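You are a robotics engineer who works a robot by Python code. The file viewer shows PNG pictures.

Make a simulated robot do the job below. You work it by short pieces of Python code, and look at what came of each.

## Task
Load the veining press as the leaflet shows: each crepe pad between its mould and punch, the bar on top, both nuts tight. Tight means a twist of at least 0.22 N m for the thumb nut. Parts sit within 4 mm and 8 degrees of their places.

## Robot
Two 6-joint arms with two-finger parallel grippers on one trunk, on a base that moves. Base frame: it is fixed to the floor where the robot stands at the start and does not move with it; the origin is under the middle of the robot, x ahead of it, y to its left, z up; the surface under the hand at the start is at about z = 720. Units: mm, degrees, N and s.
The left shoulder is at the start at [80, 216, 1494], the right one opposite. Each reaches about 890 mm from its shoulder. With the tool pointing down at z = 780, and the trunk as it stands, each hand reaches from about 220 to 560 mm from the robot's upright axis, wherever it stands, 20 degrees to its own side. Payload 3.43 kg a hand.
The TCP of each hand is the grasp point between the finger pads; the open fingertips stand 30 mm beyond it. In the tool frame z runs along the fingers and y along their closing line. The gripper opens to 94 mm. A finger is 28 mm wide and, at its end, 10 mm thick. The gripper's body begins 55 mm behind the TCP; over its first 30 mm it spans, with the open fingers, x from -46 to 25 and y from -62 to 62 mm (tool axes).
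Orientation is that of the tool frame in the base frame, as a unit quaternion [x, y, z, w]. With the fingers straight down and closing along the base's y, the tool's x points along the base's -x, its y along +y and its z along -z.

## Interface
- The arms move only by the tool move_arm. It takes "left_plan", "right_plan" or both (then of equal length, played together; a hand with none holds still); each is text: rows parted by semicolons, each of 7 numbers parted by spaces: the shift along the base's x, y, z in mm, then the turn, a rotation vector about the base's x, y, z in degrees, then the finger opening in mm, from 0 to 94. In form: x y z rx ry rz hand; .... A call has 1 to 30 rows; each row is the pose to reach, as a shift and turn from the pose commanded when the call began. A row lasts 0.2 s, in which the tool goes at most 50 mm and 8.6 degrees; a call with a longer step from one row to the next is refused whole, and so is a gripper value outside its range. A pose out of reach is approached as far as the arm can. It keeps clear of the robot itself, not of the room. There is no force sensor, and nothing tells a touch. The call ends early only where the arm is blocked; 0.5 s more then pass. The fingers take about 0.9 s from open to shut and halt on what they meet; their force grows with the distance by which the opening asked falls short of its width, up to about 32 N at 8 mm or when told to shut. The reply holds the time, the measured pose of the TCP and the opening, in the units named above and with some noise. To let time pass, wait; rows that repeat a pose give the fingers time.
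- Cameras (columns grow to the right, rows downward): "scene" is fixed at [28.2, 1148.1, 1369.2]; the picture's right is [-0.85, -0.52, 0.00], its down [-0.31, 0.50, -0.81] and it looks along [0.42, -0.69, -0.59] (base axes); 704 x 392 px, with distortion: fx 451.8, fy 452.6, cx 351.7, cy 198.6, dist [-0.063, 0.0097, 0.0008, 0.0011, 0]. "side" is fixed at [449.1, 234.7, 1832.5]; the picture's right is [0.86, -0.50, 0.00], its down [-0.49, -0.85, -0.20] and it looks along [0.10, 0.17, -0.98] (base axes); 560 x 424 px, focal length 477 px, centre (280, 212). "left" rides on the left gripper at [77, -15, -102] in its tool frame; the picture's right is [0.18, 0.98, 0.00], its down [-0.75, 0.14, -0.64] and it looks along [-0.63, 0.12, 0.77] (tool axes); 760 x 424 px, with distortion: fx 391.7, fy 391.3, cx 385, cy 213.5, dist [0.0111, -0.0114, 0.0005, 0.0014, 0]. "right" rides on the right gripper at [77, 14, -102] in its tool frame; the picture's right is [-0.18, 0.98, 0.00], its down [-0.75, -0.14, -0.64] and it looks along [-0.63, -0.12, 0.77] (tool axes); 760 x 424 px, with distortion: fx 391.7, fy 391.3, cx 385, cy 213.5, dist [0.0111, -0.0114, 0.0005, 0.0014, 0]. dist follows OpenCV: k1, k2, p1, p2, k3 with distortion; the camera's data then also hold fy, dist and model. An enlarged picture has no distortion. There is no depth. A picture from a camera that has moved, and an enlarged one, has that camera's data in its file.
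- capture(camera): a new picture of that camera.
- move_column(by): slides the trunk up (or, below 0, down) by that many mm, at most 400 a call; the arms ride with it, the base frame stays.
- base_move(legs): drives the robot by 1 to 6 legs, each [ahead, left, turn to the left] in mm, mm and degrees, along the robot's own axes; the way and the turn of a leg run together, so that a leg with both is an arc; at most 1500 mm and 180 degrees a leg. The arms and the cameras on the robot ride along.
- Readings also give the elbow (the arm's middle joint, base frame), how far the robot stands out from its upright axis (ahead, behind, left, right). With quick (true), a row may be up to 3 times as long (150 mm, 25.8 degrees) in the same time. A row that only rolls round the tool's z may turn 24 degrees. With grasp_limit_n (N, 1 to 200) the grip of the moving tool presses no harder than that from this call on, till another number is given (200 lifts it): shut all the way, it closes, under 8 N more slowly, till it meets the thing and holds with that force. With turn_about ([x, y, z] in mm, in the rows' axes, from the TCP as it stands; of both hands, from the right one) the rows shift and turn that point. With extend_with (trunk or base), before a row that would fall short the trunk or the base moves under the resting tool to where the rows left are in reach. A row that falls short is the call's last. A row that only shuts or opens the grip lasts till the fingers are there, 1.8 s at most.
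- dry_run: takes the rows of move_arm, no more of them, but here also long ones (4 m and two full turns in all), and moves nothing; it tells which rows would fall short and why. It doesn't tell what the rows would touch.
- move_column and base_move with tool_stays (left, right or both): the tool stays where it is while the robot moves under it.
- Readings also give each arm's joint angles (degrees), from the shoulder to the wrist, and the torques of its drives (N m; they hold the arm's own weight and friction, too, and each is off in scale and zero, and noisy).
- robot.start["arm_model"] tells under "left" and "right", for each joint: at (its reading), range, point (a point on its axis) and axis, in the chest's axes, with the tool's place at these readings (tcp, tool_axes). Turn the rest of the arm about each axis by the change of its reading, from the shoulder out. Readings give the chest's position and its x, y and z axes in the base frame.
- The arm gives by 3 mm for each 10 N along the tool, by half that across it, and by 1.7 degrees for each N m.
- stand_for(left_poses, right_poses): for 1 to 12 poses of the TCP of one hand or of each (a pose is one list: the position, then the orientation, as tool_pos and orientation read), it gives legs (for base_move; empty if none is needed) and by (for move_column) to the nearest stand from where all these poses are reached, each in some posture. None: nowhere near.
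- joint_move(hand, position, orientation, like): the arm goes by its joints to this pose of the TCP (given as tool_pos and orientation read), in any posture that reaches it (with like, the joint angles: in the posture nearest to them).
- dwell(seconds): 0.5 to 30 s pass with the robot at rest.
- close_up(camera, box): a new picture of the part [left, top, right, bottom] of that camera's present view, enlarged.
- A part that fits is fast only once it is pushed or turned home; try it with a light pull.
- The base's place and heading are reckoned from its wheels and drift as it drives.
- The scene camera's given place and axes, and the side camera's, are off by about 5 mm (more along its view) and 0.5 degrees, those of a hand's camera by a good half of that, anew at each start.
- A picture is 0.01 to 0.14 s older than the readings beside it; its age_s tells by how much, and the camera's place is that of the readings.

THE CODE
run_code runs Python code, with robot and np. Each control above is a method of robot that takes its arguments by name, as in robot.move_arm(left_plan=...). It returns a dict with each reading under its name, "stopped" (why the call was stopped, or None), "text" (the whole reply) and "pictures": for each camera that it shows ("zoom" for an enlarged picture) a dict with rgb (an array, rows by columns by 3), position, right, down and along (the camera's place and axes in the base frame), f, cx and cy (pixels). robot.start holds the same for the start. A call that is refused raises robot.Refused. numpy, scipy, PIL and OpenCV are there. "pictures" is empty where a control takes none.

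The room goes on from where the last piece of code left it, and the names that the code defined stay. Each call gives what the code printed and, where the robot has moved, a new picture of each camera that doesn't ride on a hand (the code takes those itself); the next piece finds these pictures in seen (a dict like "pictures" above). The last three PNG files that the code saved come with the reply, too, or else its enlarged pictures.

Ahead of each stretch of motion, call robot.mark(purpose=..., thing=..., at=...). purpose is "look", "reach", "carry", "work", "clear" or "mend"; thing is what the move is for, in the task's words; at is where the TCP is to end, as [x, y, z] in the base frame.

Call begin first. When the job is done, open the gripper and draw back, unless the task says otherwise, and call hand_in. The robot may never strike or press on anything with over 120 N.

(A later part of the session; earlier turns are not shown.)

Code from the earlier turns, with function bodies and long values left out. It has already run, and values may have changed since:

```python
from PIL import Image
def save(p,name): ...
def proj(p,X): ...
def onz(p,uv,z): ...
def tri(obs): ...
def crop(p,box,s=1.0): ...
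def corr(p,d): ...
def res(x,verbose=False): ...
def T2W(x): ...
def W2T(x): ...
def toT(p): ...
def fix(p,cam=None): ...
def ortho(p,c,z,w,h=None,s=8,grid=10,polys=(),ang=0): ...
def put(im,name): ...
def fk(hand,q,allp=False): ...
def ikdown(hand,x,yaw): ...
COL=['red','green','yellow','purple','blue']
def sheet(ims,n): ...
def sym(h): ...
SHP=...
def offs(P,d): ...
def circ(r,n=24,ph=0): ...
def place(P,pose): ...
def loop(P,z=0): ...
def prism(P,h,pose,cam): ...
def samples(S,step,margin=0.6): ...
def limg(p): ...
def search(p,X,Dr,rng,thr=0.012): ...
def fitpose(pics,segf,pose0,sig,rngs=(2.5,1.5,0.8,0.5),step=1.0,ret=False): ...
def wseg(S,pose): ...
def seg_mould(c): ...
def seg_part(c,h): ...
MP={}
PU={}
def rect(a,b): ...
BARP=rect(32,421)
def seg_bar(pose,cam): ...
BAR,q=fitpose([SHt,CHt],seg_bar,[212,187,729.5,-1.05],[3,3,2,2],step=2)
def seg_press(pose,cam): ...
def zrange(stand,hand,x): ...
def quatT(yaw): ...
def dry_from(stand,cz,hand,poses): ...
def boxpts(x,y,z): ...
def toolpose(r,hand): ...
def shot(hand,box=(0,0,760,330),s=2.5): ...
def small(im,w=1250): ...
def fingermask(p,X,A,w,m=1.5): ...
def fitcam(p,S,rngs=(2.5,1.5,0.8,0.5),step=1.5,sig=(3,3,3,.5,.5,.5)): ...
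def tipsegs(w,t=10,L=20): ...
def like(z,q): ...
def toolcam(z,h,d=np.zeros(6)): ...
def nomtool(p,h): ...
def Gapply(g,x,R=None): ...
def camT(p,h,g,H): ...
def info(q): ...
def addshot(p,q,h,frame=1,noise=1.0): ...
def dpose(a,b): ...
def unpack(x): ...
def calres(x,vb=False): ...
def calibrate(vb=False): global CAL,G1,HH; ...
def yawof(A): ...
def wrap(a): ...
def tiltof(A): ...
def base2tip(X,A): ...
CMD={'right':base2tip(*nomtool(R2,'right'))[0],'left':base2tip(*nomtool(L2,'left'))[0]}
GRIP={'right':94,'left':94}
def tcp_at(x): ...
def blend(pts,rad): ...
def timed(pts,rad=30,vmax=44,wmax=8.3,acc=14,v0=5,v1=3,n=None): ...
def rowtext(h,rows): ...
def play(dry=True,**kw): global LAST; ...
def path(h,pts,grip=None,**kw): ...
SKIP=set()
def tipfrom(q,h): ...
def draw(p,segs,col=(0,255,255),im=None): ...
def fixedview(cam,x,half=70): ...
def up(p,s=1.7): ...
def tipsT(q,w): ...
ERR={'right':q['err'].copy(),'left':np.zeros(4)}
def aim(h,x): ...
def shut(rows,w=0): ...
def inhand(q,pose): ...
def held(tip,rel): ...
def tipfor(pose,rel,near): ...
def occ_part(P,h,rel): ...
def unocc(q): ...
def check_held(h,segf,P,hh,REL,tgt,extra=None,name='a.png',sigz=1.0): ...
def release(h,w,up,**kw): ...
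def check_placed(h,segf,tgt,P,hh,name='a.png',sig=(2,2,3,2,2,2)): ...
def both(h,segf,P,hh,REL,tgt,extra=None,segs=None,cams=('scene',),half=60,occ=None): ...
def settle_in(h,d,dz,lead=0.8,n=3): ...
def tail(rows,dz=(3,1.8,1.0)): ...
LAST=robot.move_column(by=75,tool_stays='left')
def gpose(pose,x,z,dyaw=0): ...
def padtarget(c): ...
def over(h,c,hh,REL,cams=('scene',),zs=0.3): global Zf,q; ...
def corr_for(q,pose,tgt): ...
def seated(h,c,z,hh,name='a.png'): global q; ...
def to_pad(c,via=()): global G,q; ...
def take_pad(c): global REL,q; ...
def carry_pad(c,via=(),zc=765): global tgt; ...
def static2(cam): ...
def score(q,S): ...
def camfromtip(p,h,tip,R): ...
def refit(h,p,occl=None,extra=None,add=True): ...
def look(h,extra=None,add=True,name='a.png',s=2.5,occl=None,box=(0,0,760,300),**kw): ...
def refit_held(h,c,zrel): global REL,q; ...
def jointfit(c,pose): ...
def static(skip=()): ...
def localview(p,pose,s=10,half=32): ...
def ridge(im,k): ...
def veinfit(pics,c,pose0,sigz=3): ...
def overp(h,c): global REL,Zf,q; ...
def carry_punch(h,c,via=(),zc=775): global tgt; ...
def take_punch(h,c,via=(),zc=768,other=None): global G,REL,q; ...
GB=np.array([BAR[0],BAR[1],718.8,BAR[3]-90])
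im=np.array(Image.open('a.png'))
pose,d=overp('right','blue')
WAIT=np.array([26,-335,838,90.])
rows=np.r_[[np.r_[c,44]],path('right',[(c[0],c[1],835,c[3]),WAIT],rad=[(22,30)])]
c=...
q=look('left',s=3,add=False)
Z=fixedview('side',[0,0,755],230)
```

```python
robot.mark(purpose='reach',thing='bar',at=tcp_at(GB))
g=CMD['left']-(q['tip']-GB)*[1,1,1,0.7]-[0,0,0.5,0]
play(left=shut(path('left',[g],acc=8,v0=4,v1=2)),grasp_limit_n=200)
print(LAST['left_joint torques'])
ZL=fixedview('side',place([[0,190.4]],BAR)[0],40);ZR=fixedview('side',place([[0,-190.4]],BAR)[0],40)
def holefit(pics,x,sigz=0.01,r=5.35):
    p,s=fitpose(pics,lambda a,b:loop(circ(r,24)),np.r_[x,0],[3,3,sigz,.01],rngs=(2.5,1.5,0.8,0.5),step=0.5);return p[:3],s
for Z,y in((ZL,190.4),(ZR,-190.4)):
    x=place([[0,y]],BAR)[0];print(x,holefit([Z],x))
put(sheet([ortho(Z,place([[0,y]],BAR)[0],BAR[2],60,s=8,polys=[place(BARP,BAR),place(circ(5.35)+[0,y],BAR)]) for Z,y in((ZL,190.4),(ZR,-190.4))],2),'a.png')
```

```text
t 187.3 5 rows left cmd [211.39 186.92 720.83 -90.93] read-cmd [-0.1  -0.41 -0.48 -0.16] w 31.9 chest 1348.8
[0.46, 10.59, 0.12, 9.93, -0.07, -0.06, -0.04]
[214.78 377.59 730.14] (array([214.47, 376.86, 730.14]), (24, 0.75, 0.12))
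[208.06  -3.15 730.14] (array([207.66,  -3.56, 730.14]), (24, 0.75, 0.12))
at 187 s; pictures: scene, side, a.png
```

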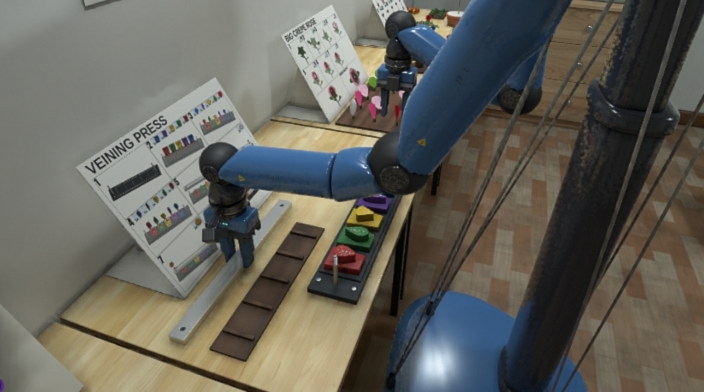

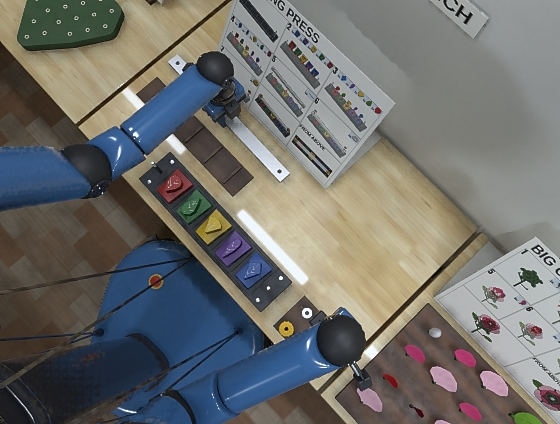

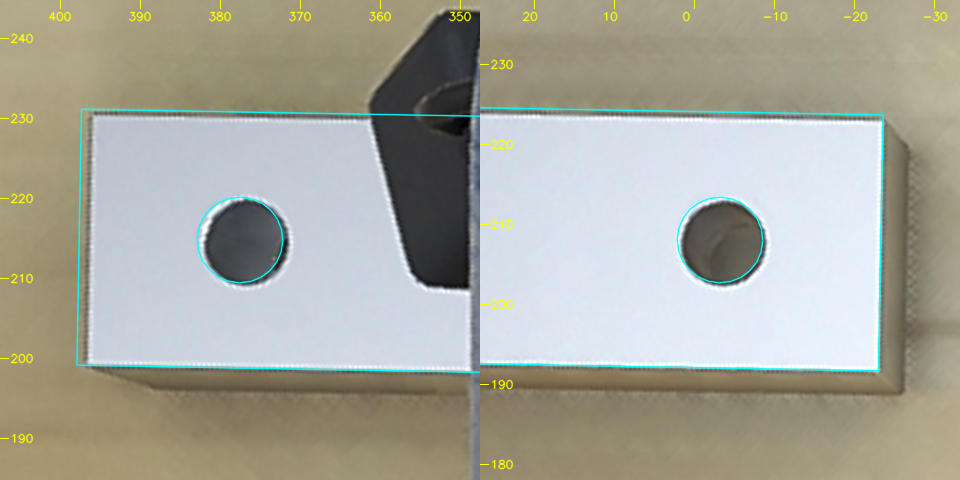

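```python
c=CMD['left'];t=np.array([0.9,0.7,818.5,-89.9])
rows=tail(path('left',[(c[0],c[1],800,c[3]),(75,40,832,-90),(t[0],t[1],830,t[3]),t+[0,0,5.8,0]],rad=[(45,45),45,(30,3)],vmax=36,acc=9,v0=4,v1=4))
robot.mark(purpose='carry',thing='bar',at=tcp_at([0,0,771,0]))
play(left=rows)
print(LAST['left_joint torques'])
SKIP.add('bar')
def barviews(z):
    global ZLs,ZRs,ZLc,ZRc
    ZLs=fixedview('side',[0,190,z-8],40);ZRs=fixedview('side',[0,-190,z-8],40);ZLc=fixedview('scene',[0,190,z-10],45);ZRc=fixedview('scene',[0,-190,z-10],45)
barviews(824)
put(sheet([ZLs['rgb'],ZRs['rgb']],2),'a.png');put(sheet([ZLc['rgb'][:,60:660],ZRc['rgb'][:,60:660]],2),'b.png')
```

```text
t 191.2 18 rows left cmd [  0.9   0.7 818.5 -89.9] read-cmd [ 0.14 -1.25 -3.02  0.03] w 31.9 chest 1348.8
[0.35, 6.49, 0.17, 12.62, -0.05, -0.01, -0.01]
at 191 s; pictures: scene, side, a.png, b.png
```

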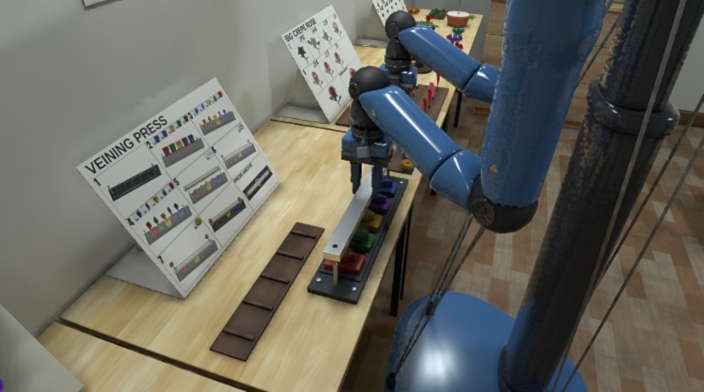

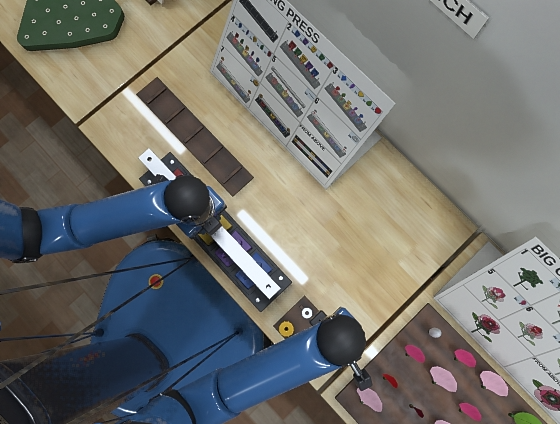

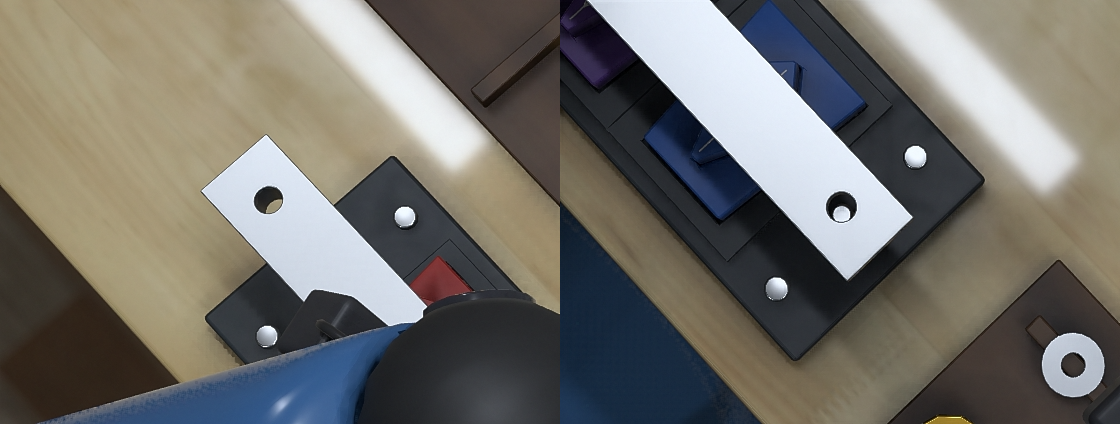

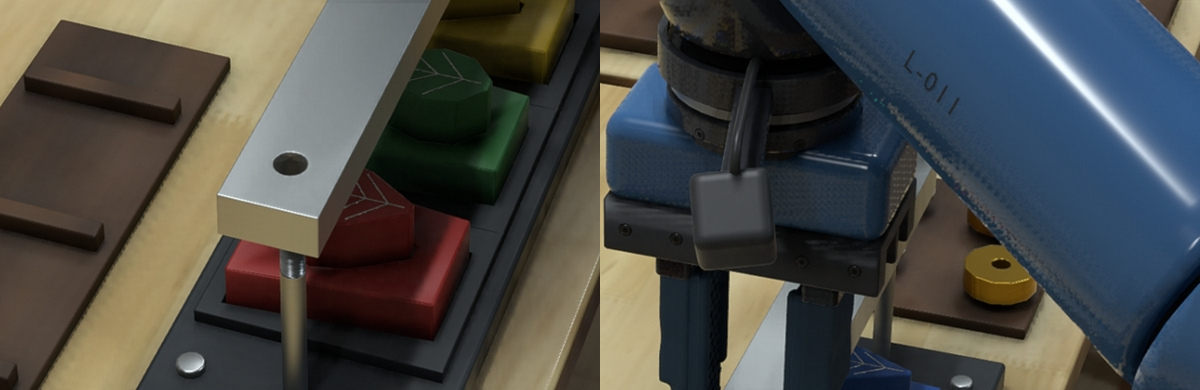

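```python
def barholes(z,guess=None):
    gl,gr=guess if guess is not None else ([0,190.4,z],[0,-190.4,z])
    a,_=holefit([ZLs],gl);b,_=holefit([ZLc],gl)
    hl,res=tri([(ZLs,proj(ZLs,a)[0]),(ZLc,proj(ZLc,b)[0])]);hl,s=holefit([ZLs,ZLc],hl,sigz=2)
    hr,s2=holefit([ZRs],[gr[0],gr[1],hl[2]]);print('L',hl,res,s,'R',hr,s2,'spacing',np.linalg.norm(hl-hr))
    ims=[]
    for Z,x in((ZLs,hl),(ZLc,hl),(ZRs,hr)):
        uv=proj(Z,x)[0];V=crop(Z,[uv[0]-70,uv[1]-70,uv[0]+70,uv[1]+100],3)
        im=draw(V,wseg(loop(circ(5.35)),np.r_[x,0]));ims.append(draw(V,wseg(loop(circ(3.1)),[0,np.sign(x[1])*190.46,802.7,0]),(255,0,0),im))
    put(sheet(ims,3),'a.png');return hl,hr
gl=tri([(ZLs,(268.5,199.5)),(ZLc,(290+60,163))])[0];gr=onz(ZRs,[(842-560,206)],gl[2])[0];print(gl,gr)
hl,hr=barholes(824,(gl,gr))
```

```text
[ -0.03 191.51 828.03] [   1.78 -189.45  828.03]
L [ -0.2  191.25 827.74] [0.1 0.1] (48, 0.71, 0.14) R [   1.23 -189.74  827.74] (24, 0.79, 0.08) spacing 380.995489899678
at 191 s; pictures: a.png
```

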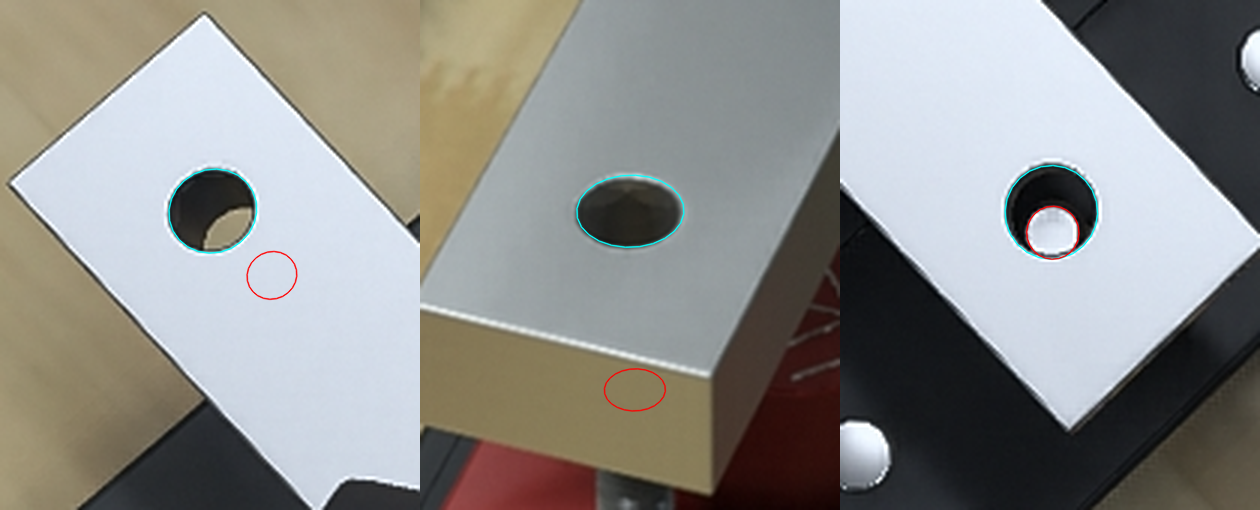

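```python
play(left=settle_in('left',[0.5,0.6,0,0.2],15,lead=1.5,n=4))
barviews(812)
hl,hr=barholes(812,(np.array([0,190.5,812.7]),np.array([0,-190.4,812.7])));print(LAST['left_joint torques'])
put(sheet([ZLc['rgb'][:,60:660],ZRc['rgb'][:,60:660]],2),'b.png')
```

```text
t 192.9 6 rows left cmd [  0.4   0.1 803.5 -90.1] read-cmd [-1.63 -0.44 -1.03 -0.19] w 31.9 chest 1348.8
L [ -0.3  190.83 813.26] [0.2 0.2] (48, 0.56, 0.18) R [  -1.12 -190.17  813.26] (24, 0.62, 0.15) spacing 381.00230970249913
[0.26, 5.5, 0.11, 13.24, -0.11, -0.2, -0.03]
at 193 s; pictures: scene, side, a.png, b.png
```

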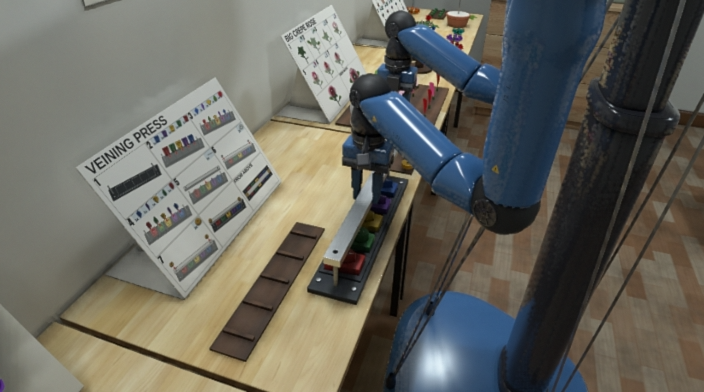

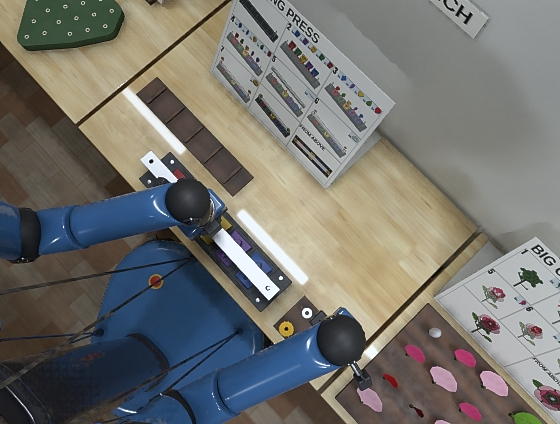

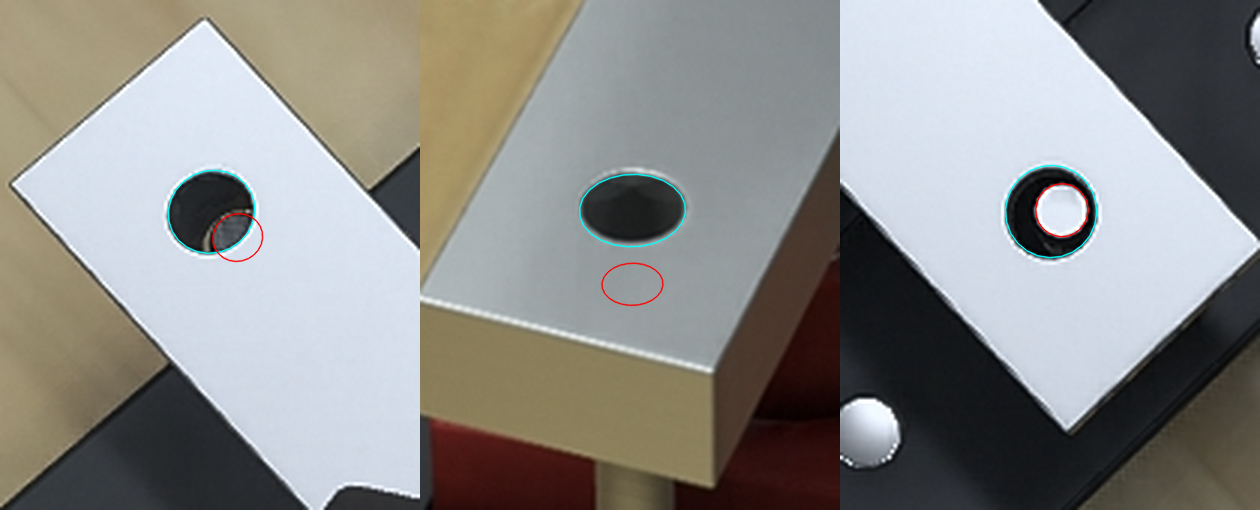

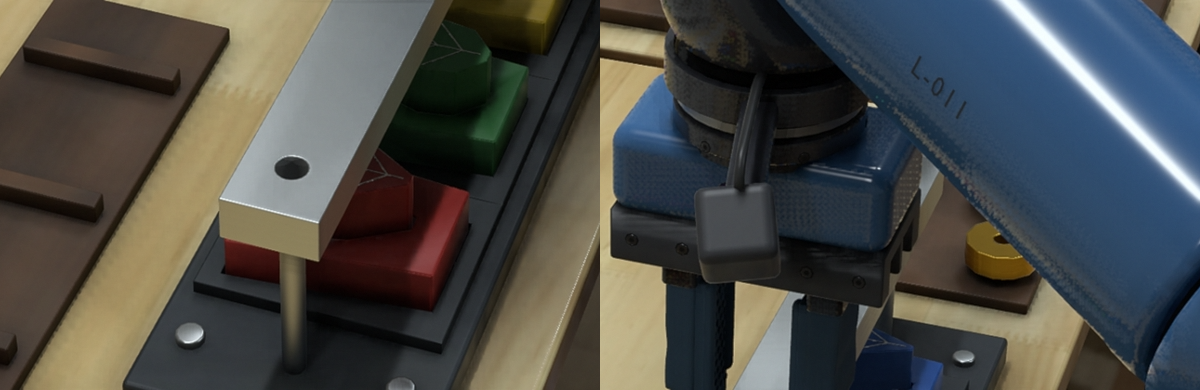

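```python
c=CMD['left'];t=c+[0.6,-0.2,-31.3,0.06]
play(left=path('left',[c+[0.5,-0.15,-6,0.05],t],acc=4,v0=3,v1=1.2,vmax=8,rad=3))
barviews(783)
hl,hr=barholes(783,(np.array([0,190.5,782.8]),np.array([0,-190.4,782.8])));print(LAST['left_joint torques'])
put(sheet([ZLc['rgb'][:,60:660],ZRc['rgb'][:,60:660]],2),'b.png')
```

```text
t 194.3 6 rows left cmd [  1.    -0.1  772.2  -90.04] read-cmd [-1.22  1.19 -0.63 -0.16] w 31.9 chest 1348.9
L [  0.63 191.42 782.65] [0.1 0.1] (47, 0.74, 0.14) R [  -0.31 -189.67  782.65] (24, 0.92, 0.09) spacing 381.09068505266947
[0.46, 5.17, -0.02, 11.2, -0.5, -0.1, 0.07]
at 194 s; pictures: scene, side, a.png, b.png
```

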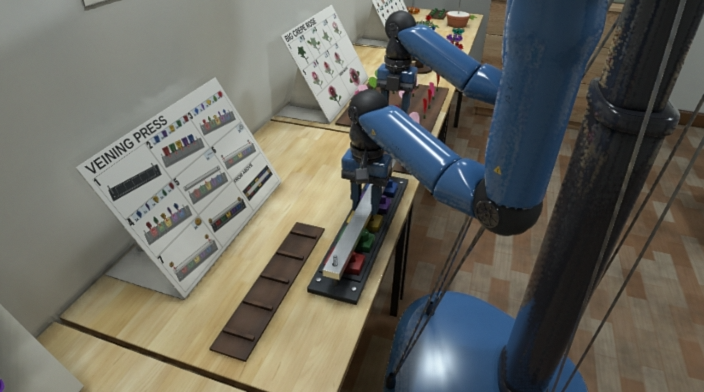

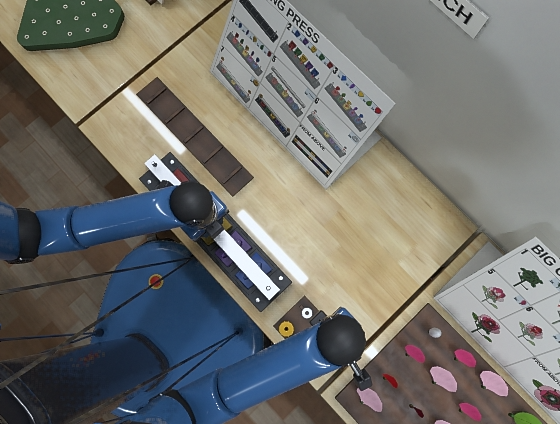

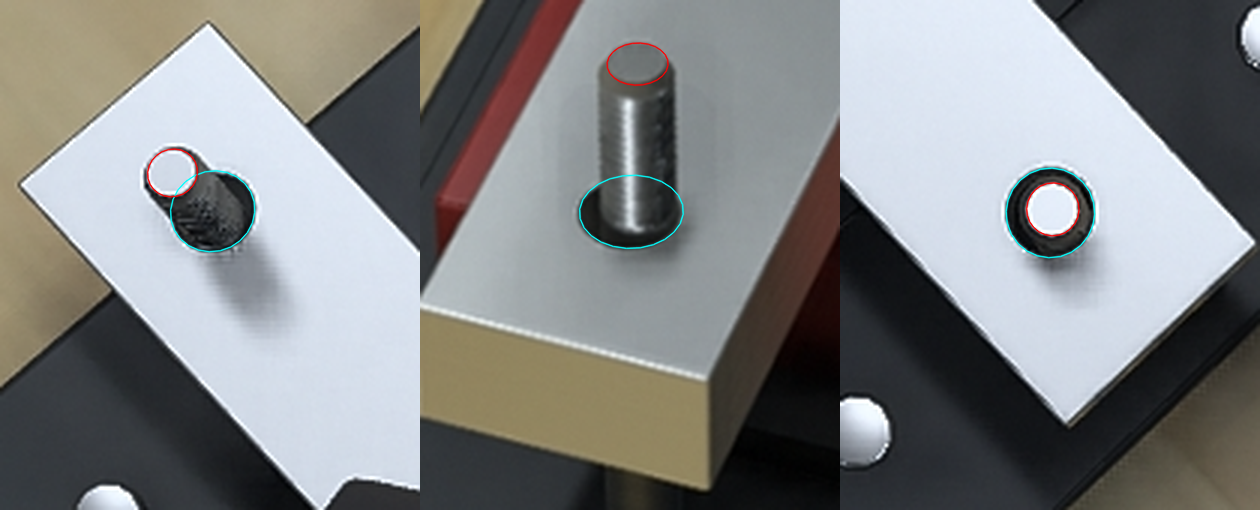

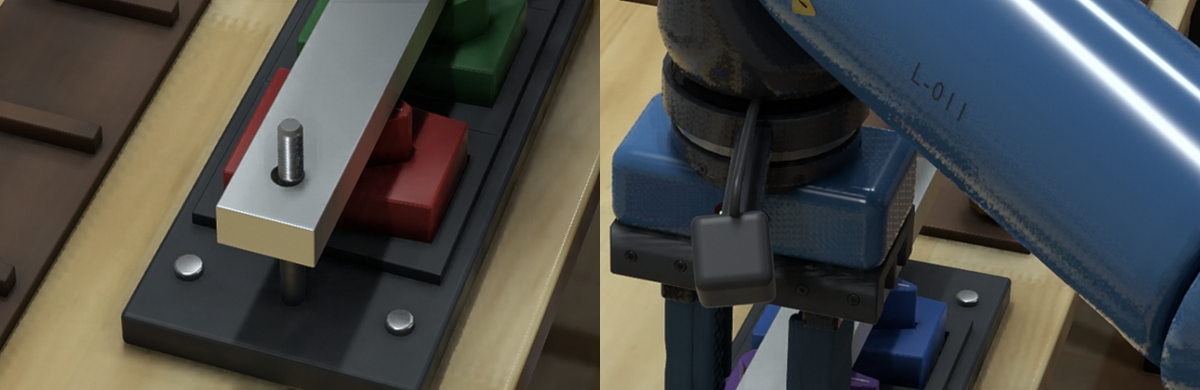

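```python
PARK=np.array([-10,368,850,-90.])
robot.mark(purpose='clear',thing='bar',at=tcp_at(PARK))
c=CMD['left'].copy();GRIP['left']=50
rows=np.r_[[np.r_[c,50]],path('left',[(c[0],c[1],835,c[3],50),np.r_[PARK,66]],rad=[(40,60)])]
play(left=rows)
barviews(783)
hl,hr=barholes(783,(np.array([0.5,191.3,782.6]),np.array([-0.3,-189.7,782.6])))
BAR=np.r_[(hl+hr)/2,np.degrees(np.arctan2(hr[0]-hl[0],hl[1]-hr[1]))];print(BAR)
put(sheet([ZLc['rgb'][:,60:660],ZRc['rgb'][:,60:660]],2),'b.png')
p=robot.capture(camera='left')['pictures']['left'];save(p,'c.png')
```

```text
t 198.1 15 rows left cmd [-10. 368. 850. -90.] read-cmd [-1.04 -6.75 -2.49 -0.2 ] w 65.9 chest 1348.8
L [  0.5  191.18 782.81] [0.2 0.2] (41, 0.68, 0.11) R [  -0.22 -189.62  782.81] (24, 0.88, 0.08) spacing 380.79846745937726
[  0.14   0.78 782.81  -0.11]
at 198 s; pictures: scene, side, a.png, b.png, c.png
```

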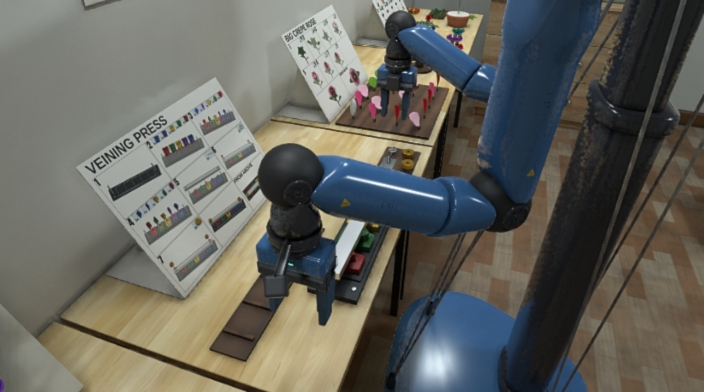

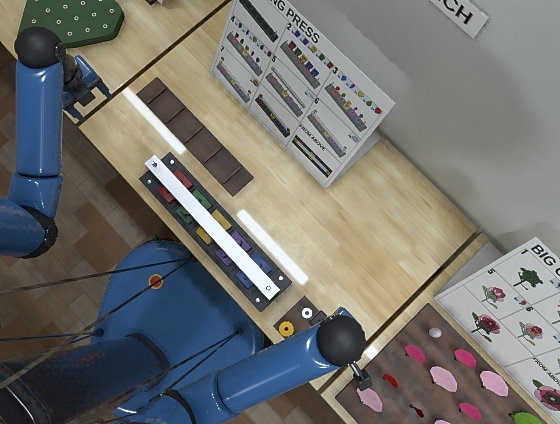

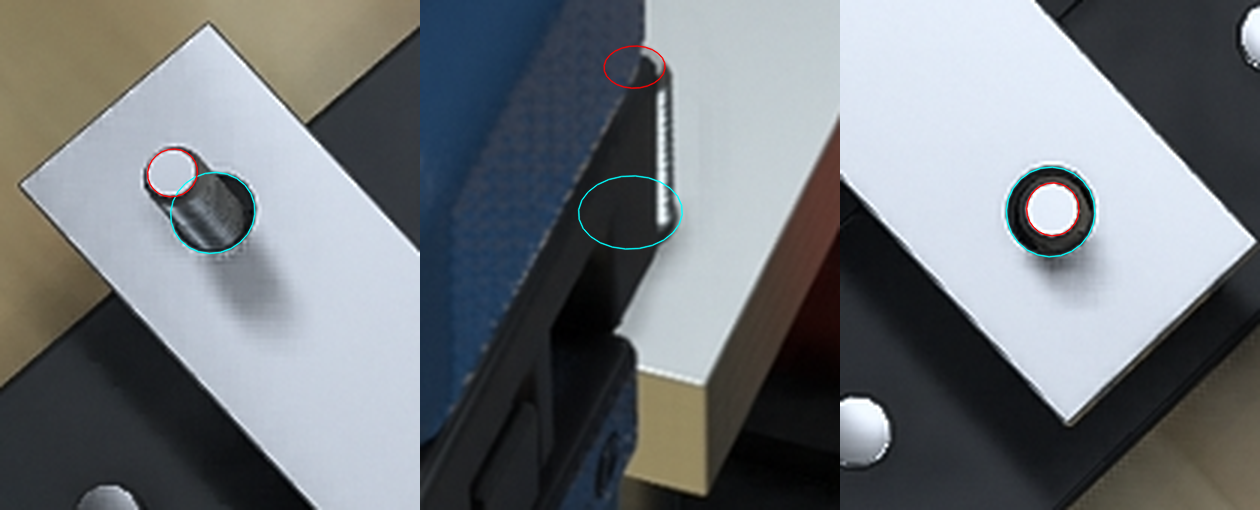

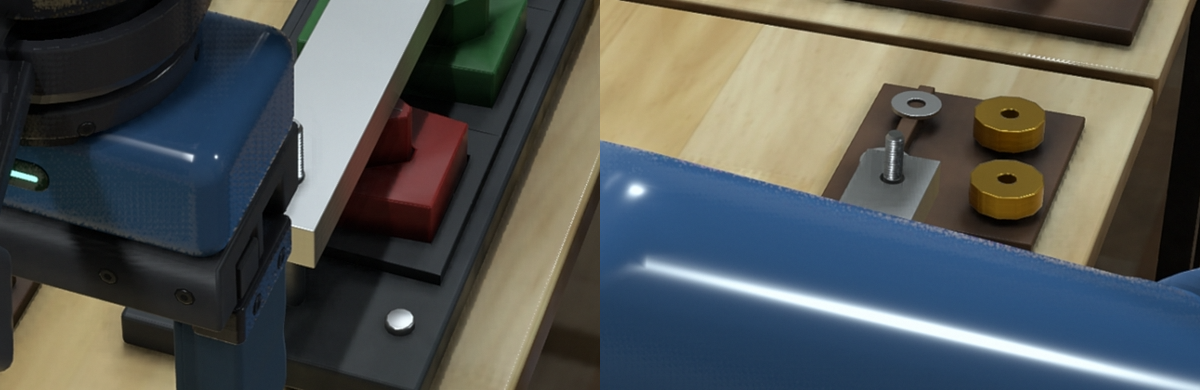

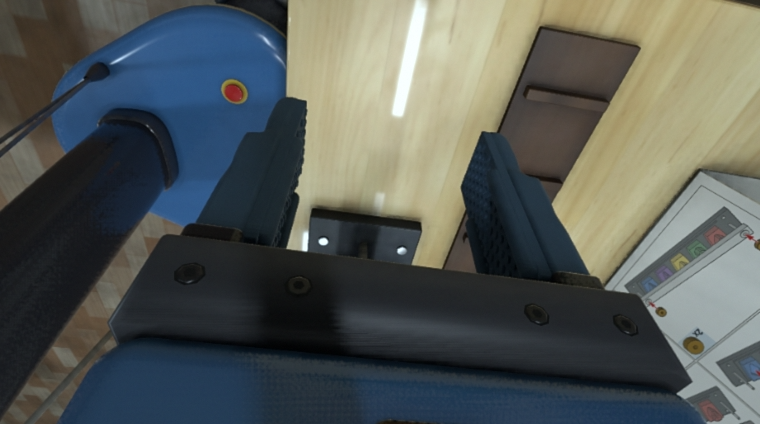

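```python
import inspect
for h in ('left','right'): print(h, base2tip(*toolpose(LAST,h))[0], CMD[h])
```

```text
left [-11.04 361.25 847.51 -90.2 ] [-10. 368. 850. -90.]
right [  25.82 -336.26  836.84   89.96] [  26. -335.  838.   90.]
at 198 s; pictures: none, as the robot has not moved
```

```python
SKIP.discard('bar')
q=look('right',s=2.0,box=(0,0,760,424))
print(q['tip'],q['err'])
for n,x in (('W1',(26.0,-287.8,729.3)),('W2',(26.1,-343.9,729.3))):
    print(n,proj(q,x))
put(ortho(q,(0,-315),729.3,140,110,s=8,polys=[circ(12)+[26,-287.8],circ(12)+[26.1,-343.9]]),'b.png')
```

```text
cands [(114, [-0.1, -1.4, -2.1]), (114, [-0.1, -1.4, -2.1]), (114, [-0.1, -1.5, -2.1]), (114, [-0.2, -1.4, -2.1]), (37, [0.1, -2.4, 0.1])]
right (333, 0.97, 0.08) tip [  25.91 -336.43  835.89   89.85] tilt [ 0.06 -0.19] true-cmd [-0.09 -1.43 -2.11 -0.15]
[  25.91 -336.43  835.89   89.85] [-0.09 -1.43 -2.11 -0.15]
W1 [[796.59 257.79]]
W2 [[764.78  90.29]]
at 198 s; pictures: a.png, b.png
```

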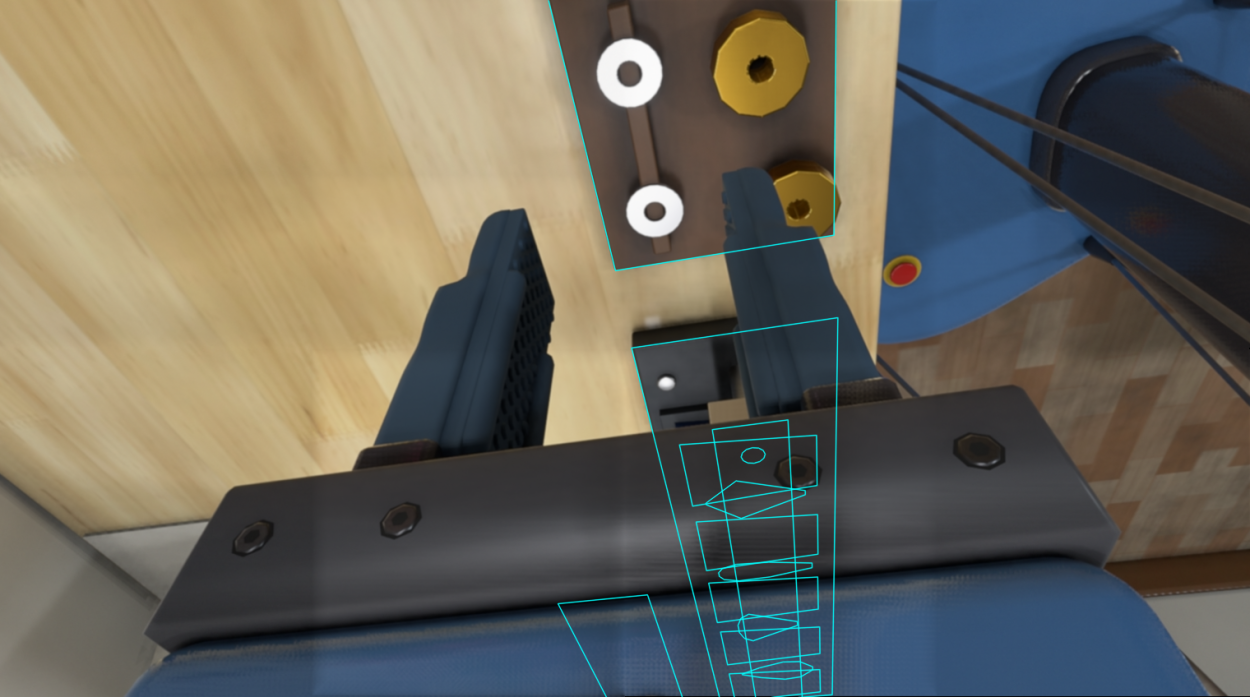

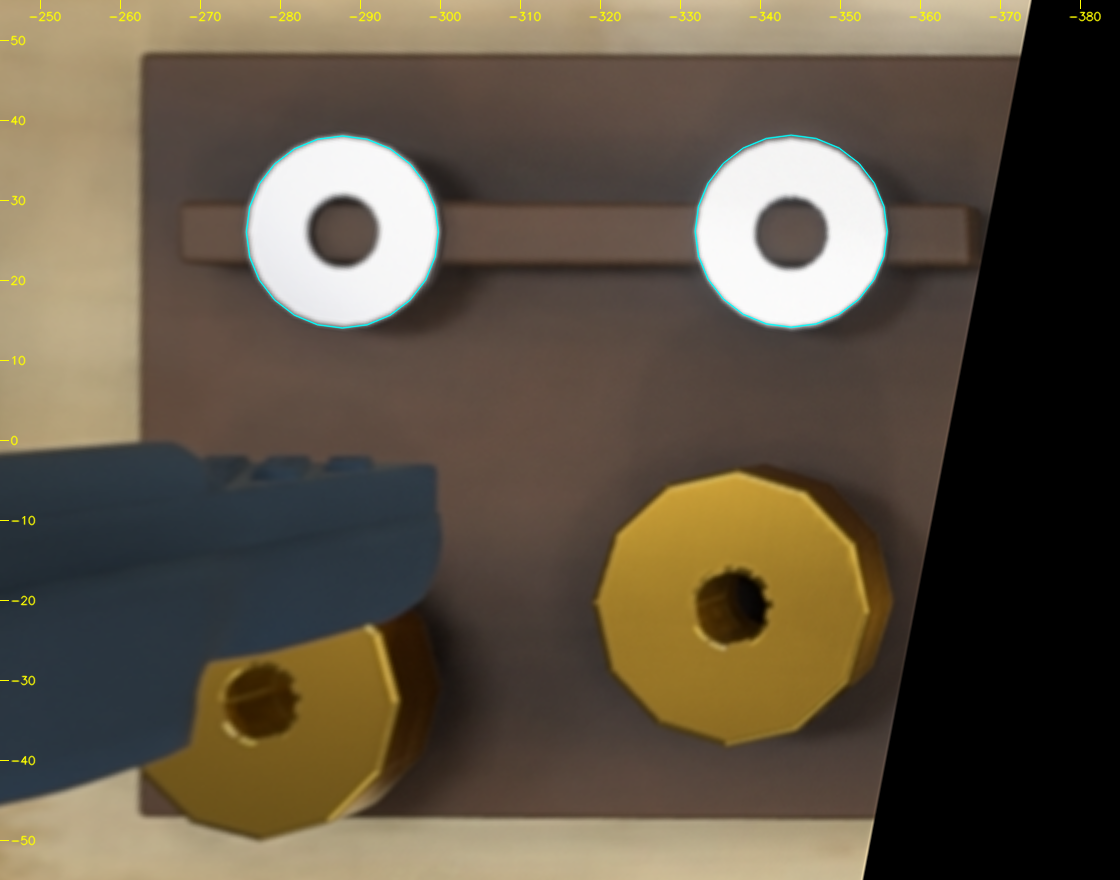

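```python
ERR['right']=np.array([0.1,-1.3,-1.4,0])
W1=np.array([26.0,-287.8,729.3]);W2=np.array([26.1,-343.9,729.3])
g=aim('right',[W2[0],W2[1],725.8,90])
rows=tail(path('right',[np.r_[g+[0,0,45,0],31],np.r_[g+[0,0,5.8,0],31]],rad=30))
robot.mark(purpose='reach',thing='first washer',at=tcp_at(g))
play(right=rows)
q=look('right',s=2.5,add=False,box=(0,0,760,330))
im=draw(q,np.r_[wseg(loop(circ(12)),np.r_[W2,0]),tipsT(q,31)],im=None)
put(small(im),'a.png')
Z=fixedview('scene',[26,-343.9,730],45);put(small(Z['rgb']),'b.png')
```

```text
t 200.3 9 rows right cmd [  26.  -342.6  727.2   90. ] read-cmd [ 0.34 -0.8  -1.4  -0.12] w 31.5 chest 1348.8
  cands [(88, [-0.1, -1.9, -1.3]), (88, [-0.5, 0.1, -2.2]), (86, [-0.4, -1.6, -2.3]), (71, [0.6, 0.0, -3.8]), (61, [-0.0, -0.9, -1.5])]
right (227, 1.0, 0.03) tip [  25.95 -344.52  725.9    89.88] tilt [-0.05  0.16] true-cmd [-0.05 -1.92 -1.3  -0.12]
at 200 s; pictures: scene, side, a.png, b.png
```

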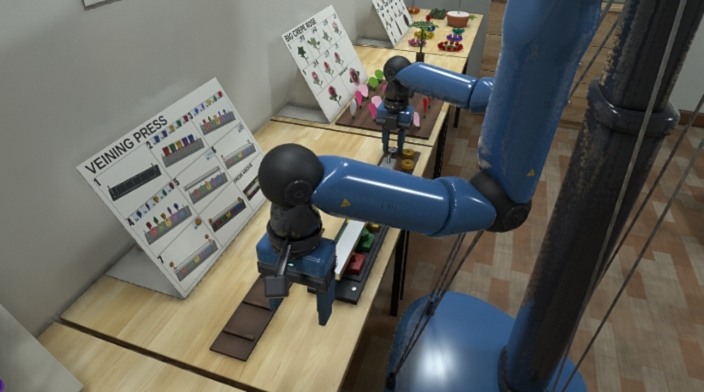

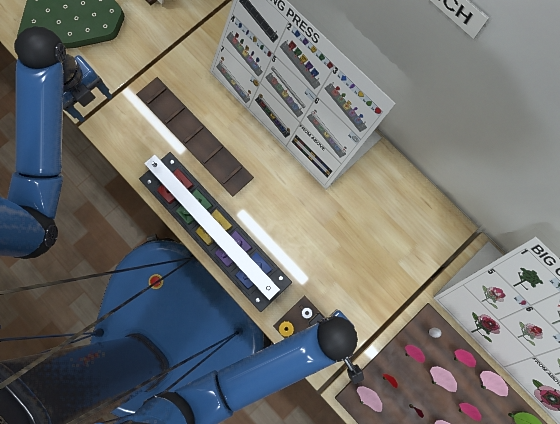

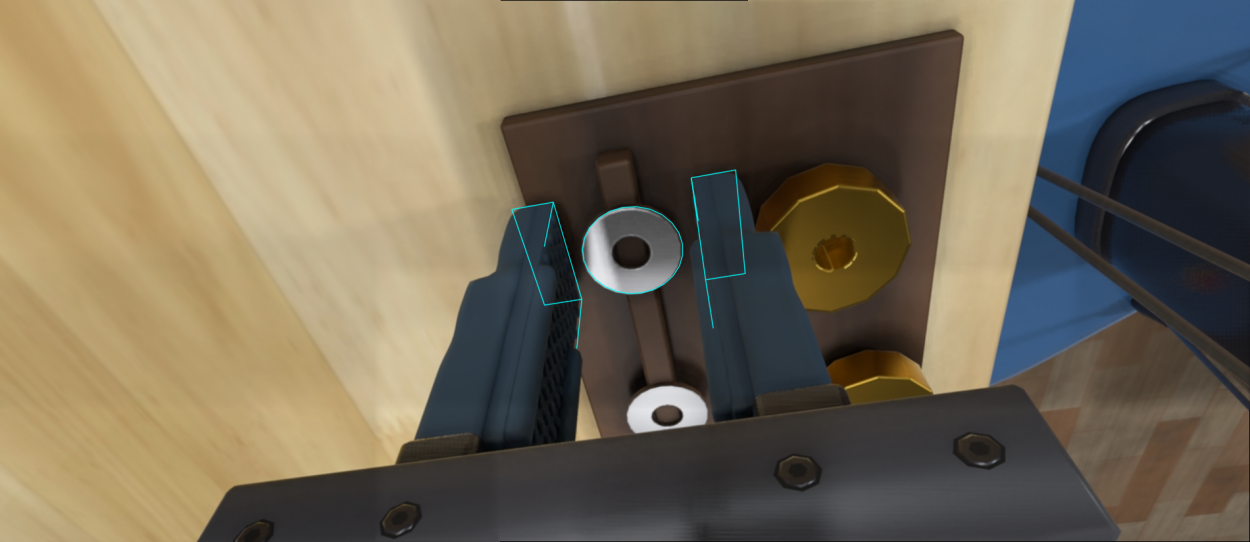

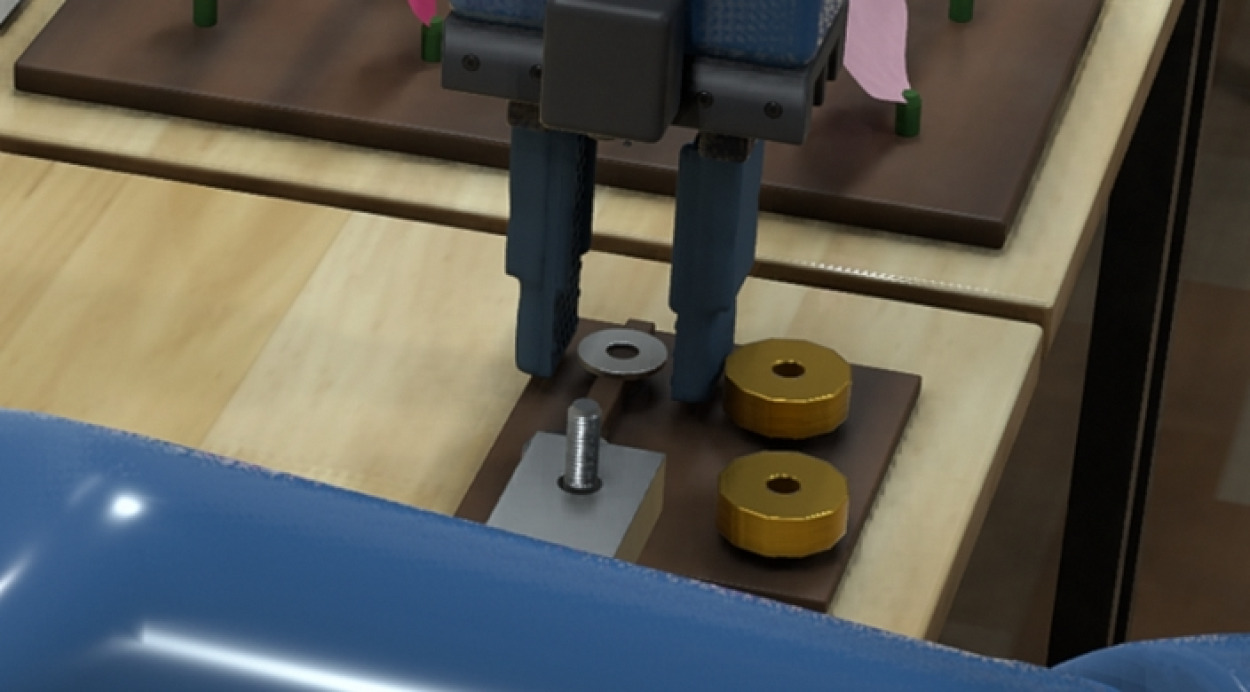

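```python
play(right=[np.r_[CMD['right'],0]],grasp_limit_n=14)
q=look('right',s=3,add=False,box=(150,0,600,330))
def washseg(a,b):return np.r_[loop(circ(12,36)),loop(circ(4.5,24))]
wp,st=fitpose([unocc(q)],washseg,np.r_[W2,0],[3,3,0.5,.01],step=0.5)
print(wp,st,'rel',inhand(q,wp))
wp6,st=fitpose([unocc(q)],washseg,np.r_[wp,0,0],[3,3,0.5,.01,10,10],step=0.5);print(wp6,st)
im=draw(q,np.r_[wseg(washseg(0,0),wp)],im=None)
put(small(im),'a.png')
Z=fixedview('scene',[26,-343.9,730],45);put(small(Z['rgb']),'b.png')
```

```text
t 201.6 1 rows right cmd [  26.  -342.6  727.2   90. ] read-cmd [ 0.65 -0.77 -1.3  -0.12] w 23.3 chest 1348.8
  cands [(83, [-0.2, 0.2, -2.0]), (83, [-0.1, -1.6, -2.0]), (83, [-0.2, -0.3, -2.0]), (77, [0.1, -2.0, -0.9]), (70, [-0.1, -2.2, -0.2])]
right (210, 1.0, 0.01) tip [  25.79 -342.44  725.24   89.93] tilt [-0.12  0.07] true-cmd [-0.21  0.16 -1.96 -0.07]
[  25.92 -341.84  729.42   -0.  ] (43, 1.0, 0.04) rel [  0.59  -0.13   4.18 -89.93]
[  25.92 -341.83  729.4     0.      0.32    0.39] (43, 1.0, 0.03)
at 202 s; pictures: scene, side, a.png, b.png
```

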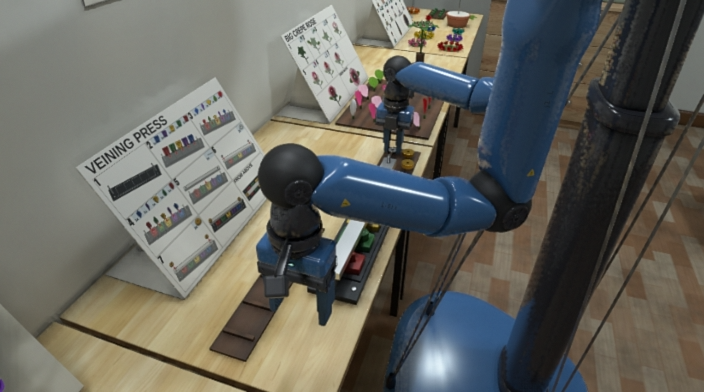

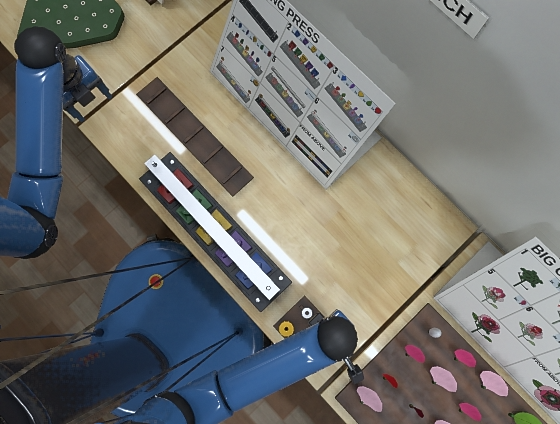

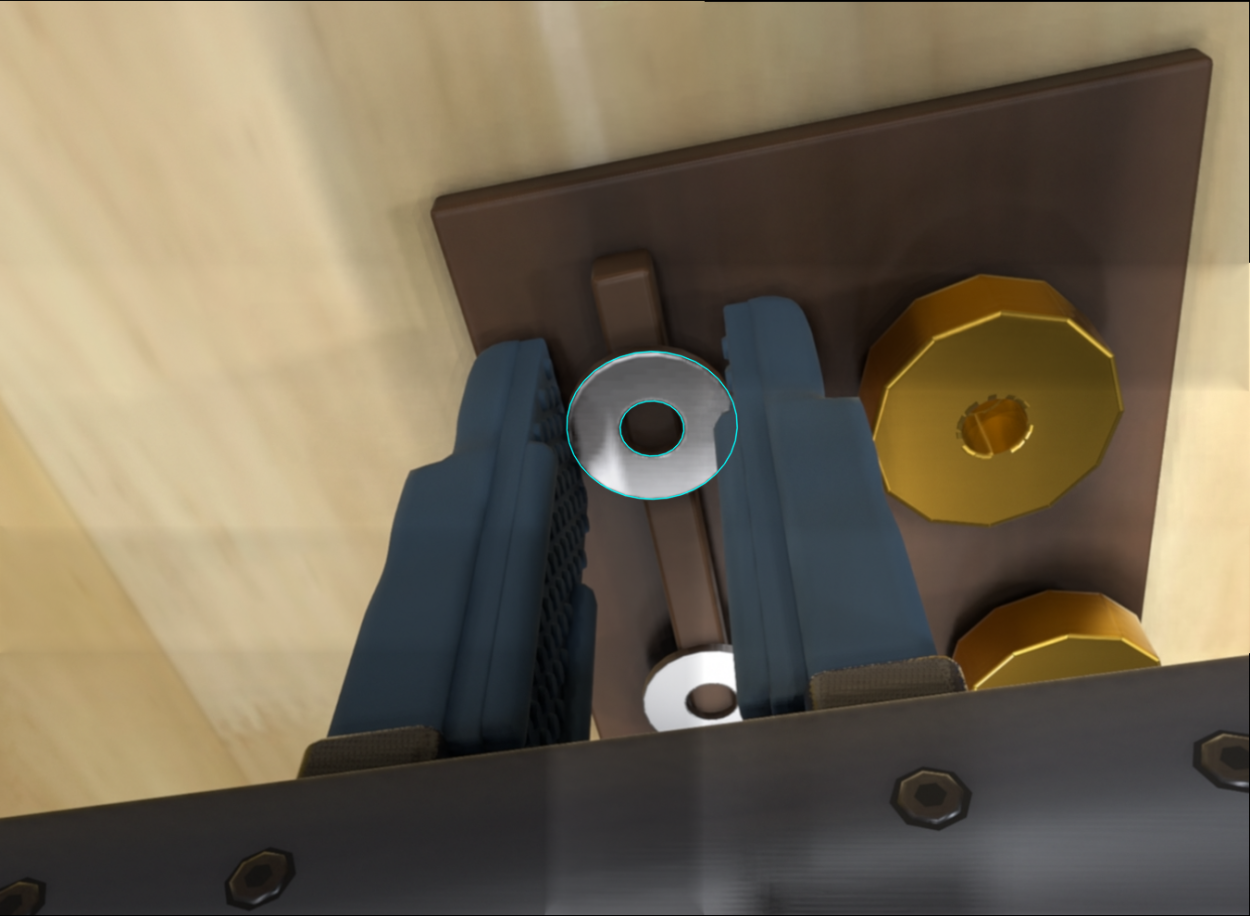

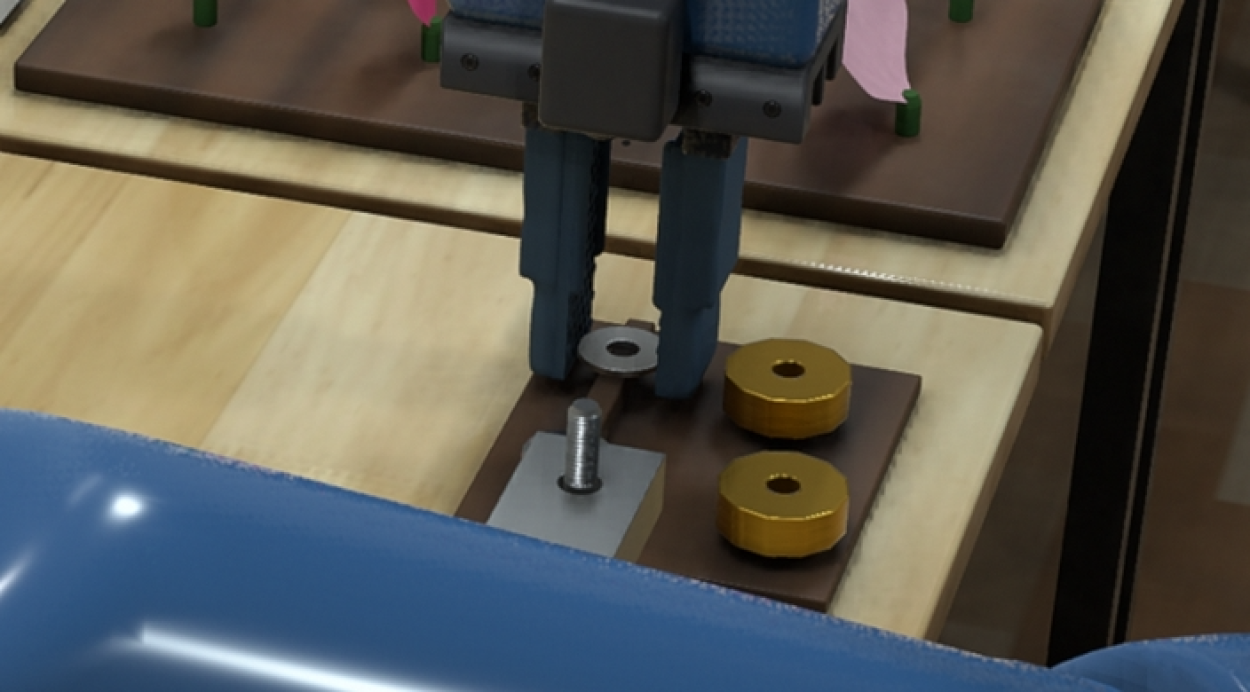

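```python
REL=np.array([0.5,-0.1,4.0,0])
PL=np.array([0,190.46,802.7]);PR=np.array([0,-190.46,802.7])
ERR['right']=np.array([0.3,-1.0,-1.4,0])
t=tipfor(np.r_[PL+[0,0,7.5],90],REL,90);g=aim('right',t);print(t,g)
c=CMD['right']
rows=path('right',[c+[0,0,50,0],[22,-290,826,90],[g[0]+1,g[1]-25,826,90],g+[0,0,3,0]],rad=40)
rows=tail(rows,(2,1))
print(np.round(rows,1))
robot.mark(purpose='carry',thing='first washer to the left post',at=tcp_at(g-[0,0,22,0]))
play(right=rows)
q=look('right',s=2.5,add=False,box=(0,0,760,330),occl=occ_part(circ(12),2.4,REL))
```

```text
[ -0.1  189.96 806.2   90.  ] [ -0.4  190.96 807.6   90.  ]
[[  26.  -342.6  739.    90.     0. ]
 [  25.7 -339.2  764.    90.     0. ]
 [  24.6 -323.9  793.6   90.     0. ]
 [  23.1 -304.2  811.    90.     0. ]
 [  21.1 -269.8  824.4   90.     0. ]
 [  19.  -226.6  826.    90.     0. ]
 [  17.  -183.2  826.    90.     0. ]
 [  15.  -139.9  826.    90.     0. ]
 [  12.9  -96.5  826.    90.     0. ]
 [  10.9  -53.2  826.    90.     0. ]
 [   8.9   -9.8  826.    90.     0. ]
 [   6.8   33.5  826.    90.     0. ]
 [   4.8   76.9  826.    90.     0. ]
 [   2.9  116.6  826.    90.     0. ]
 [   1.5  148.1  824.9   90.     0. ]
 [   0.4  171.   820.3   90.     0. ]
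 [  -0.2  184.9  814.3   90.     0. ]
 [  -0.4  191.   810.6   90.     0. ]
 [  -0.4  191.   808.6   90.     0. ]
 [  -0.4  191.   807.6   90.     0. ]]
Traceback (most recent call last):
  File "code102", line 10, in <module>
    play(right=rows)
    ~~~~^^^^^^^^^^^^
  File "code31", line 53, in play
    if not t.startswith('every row is in reach'):raise RuntimeError(t)
                                                 ^^^^^^^^^^^^^^^^^^^^^
RuntimeError: right hand would fall short: row 16, 17, 18, 19, 20 (row 16: the arm would meet the robot's body; short by 22.0 mm and 0.0 degrees; no clear posture reaches the last pose from here; it does with the base 0.0 mm ahead and 100.0 to the left; it does with the tool turned by [-3.0, 15.0, 0.0] degrees about the base axes; with extend_with the robot looks for a place from which the rows are in reach)
at 202 s; pictures: scene, side
```

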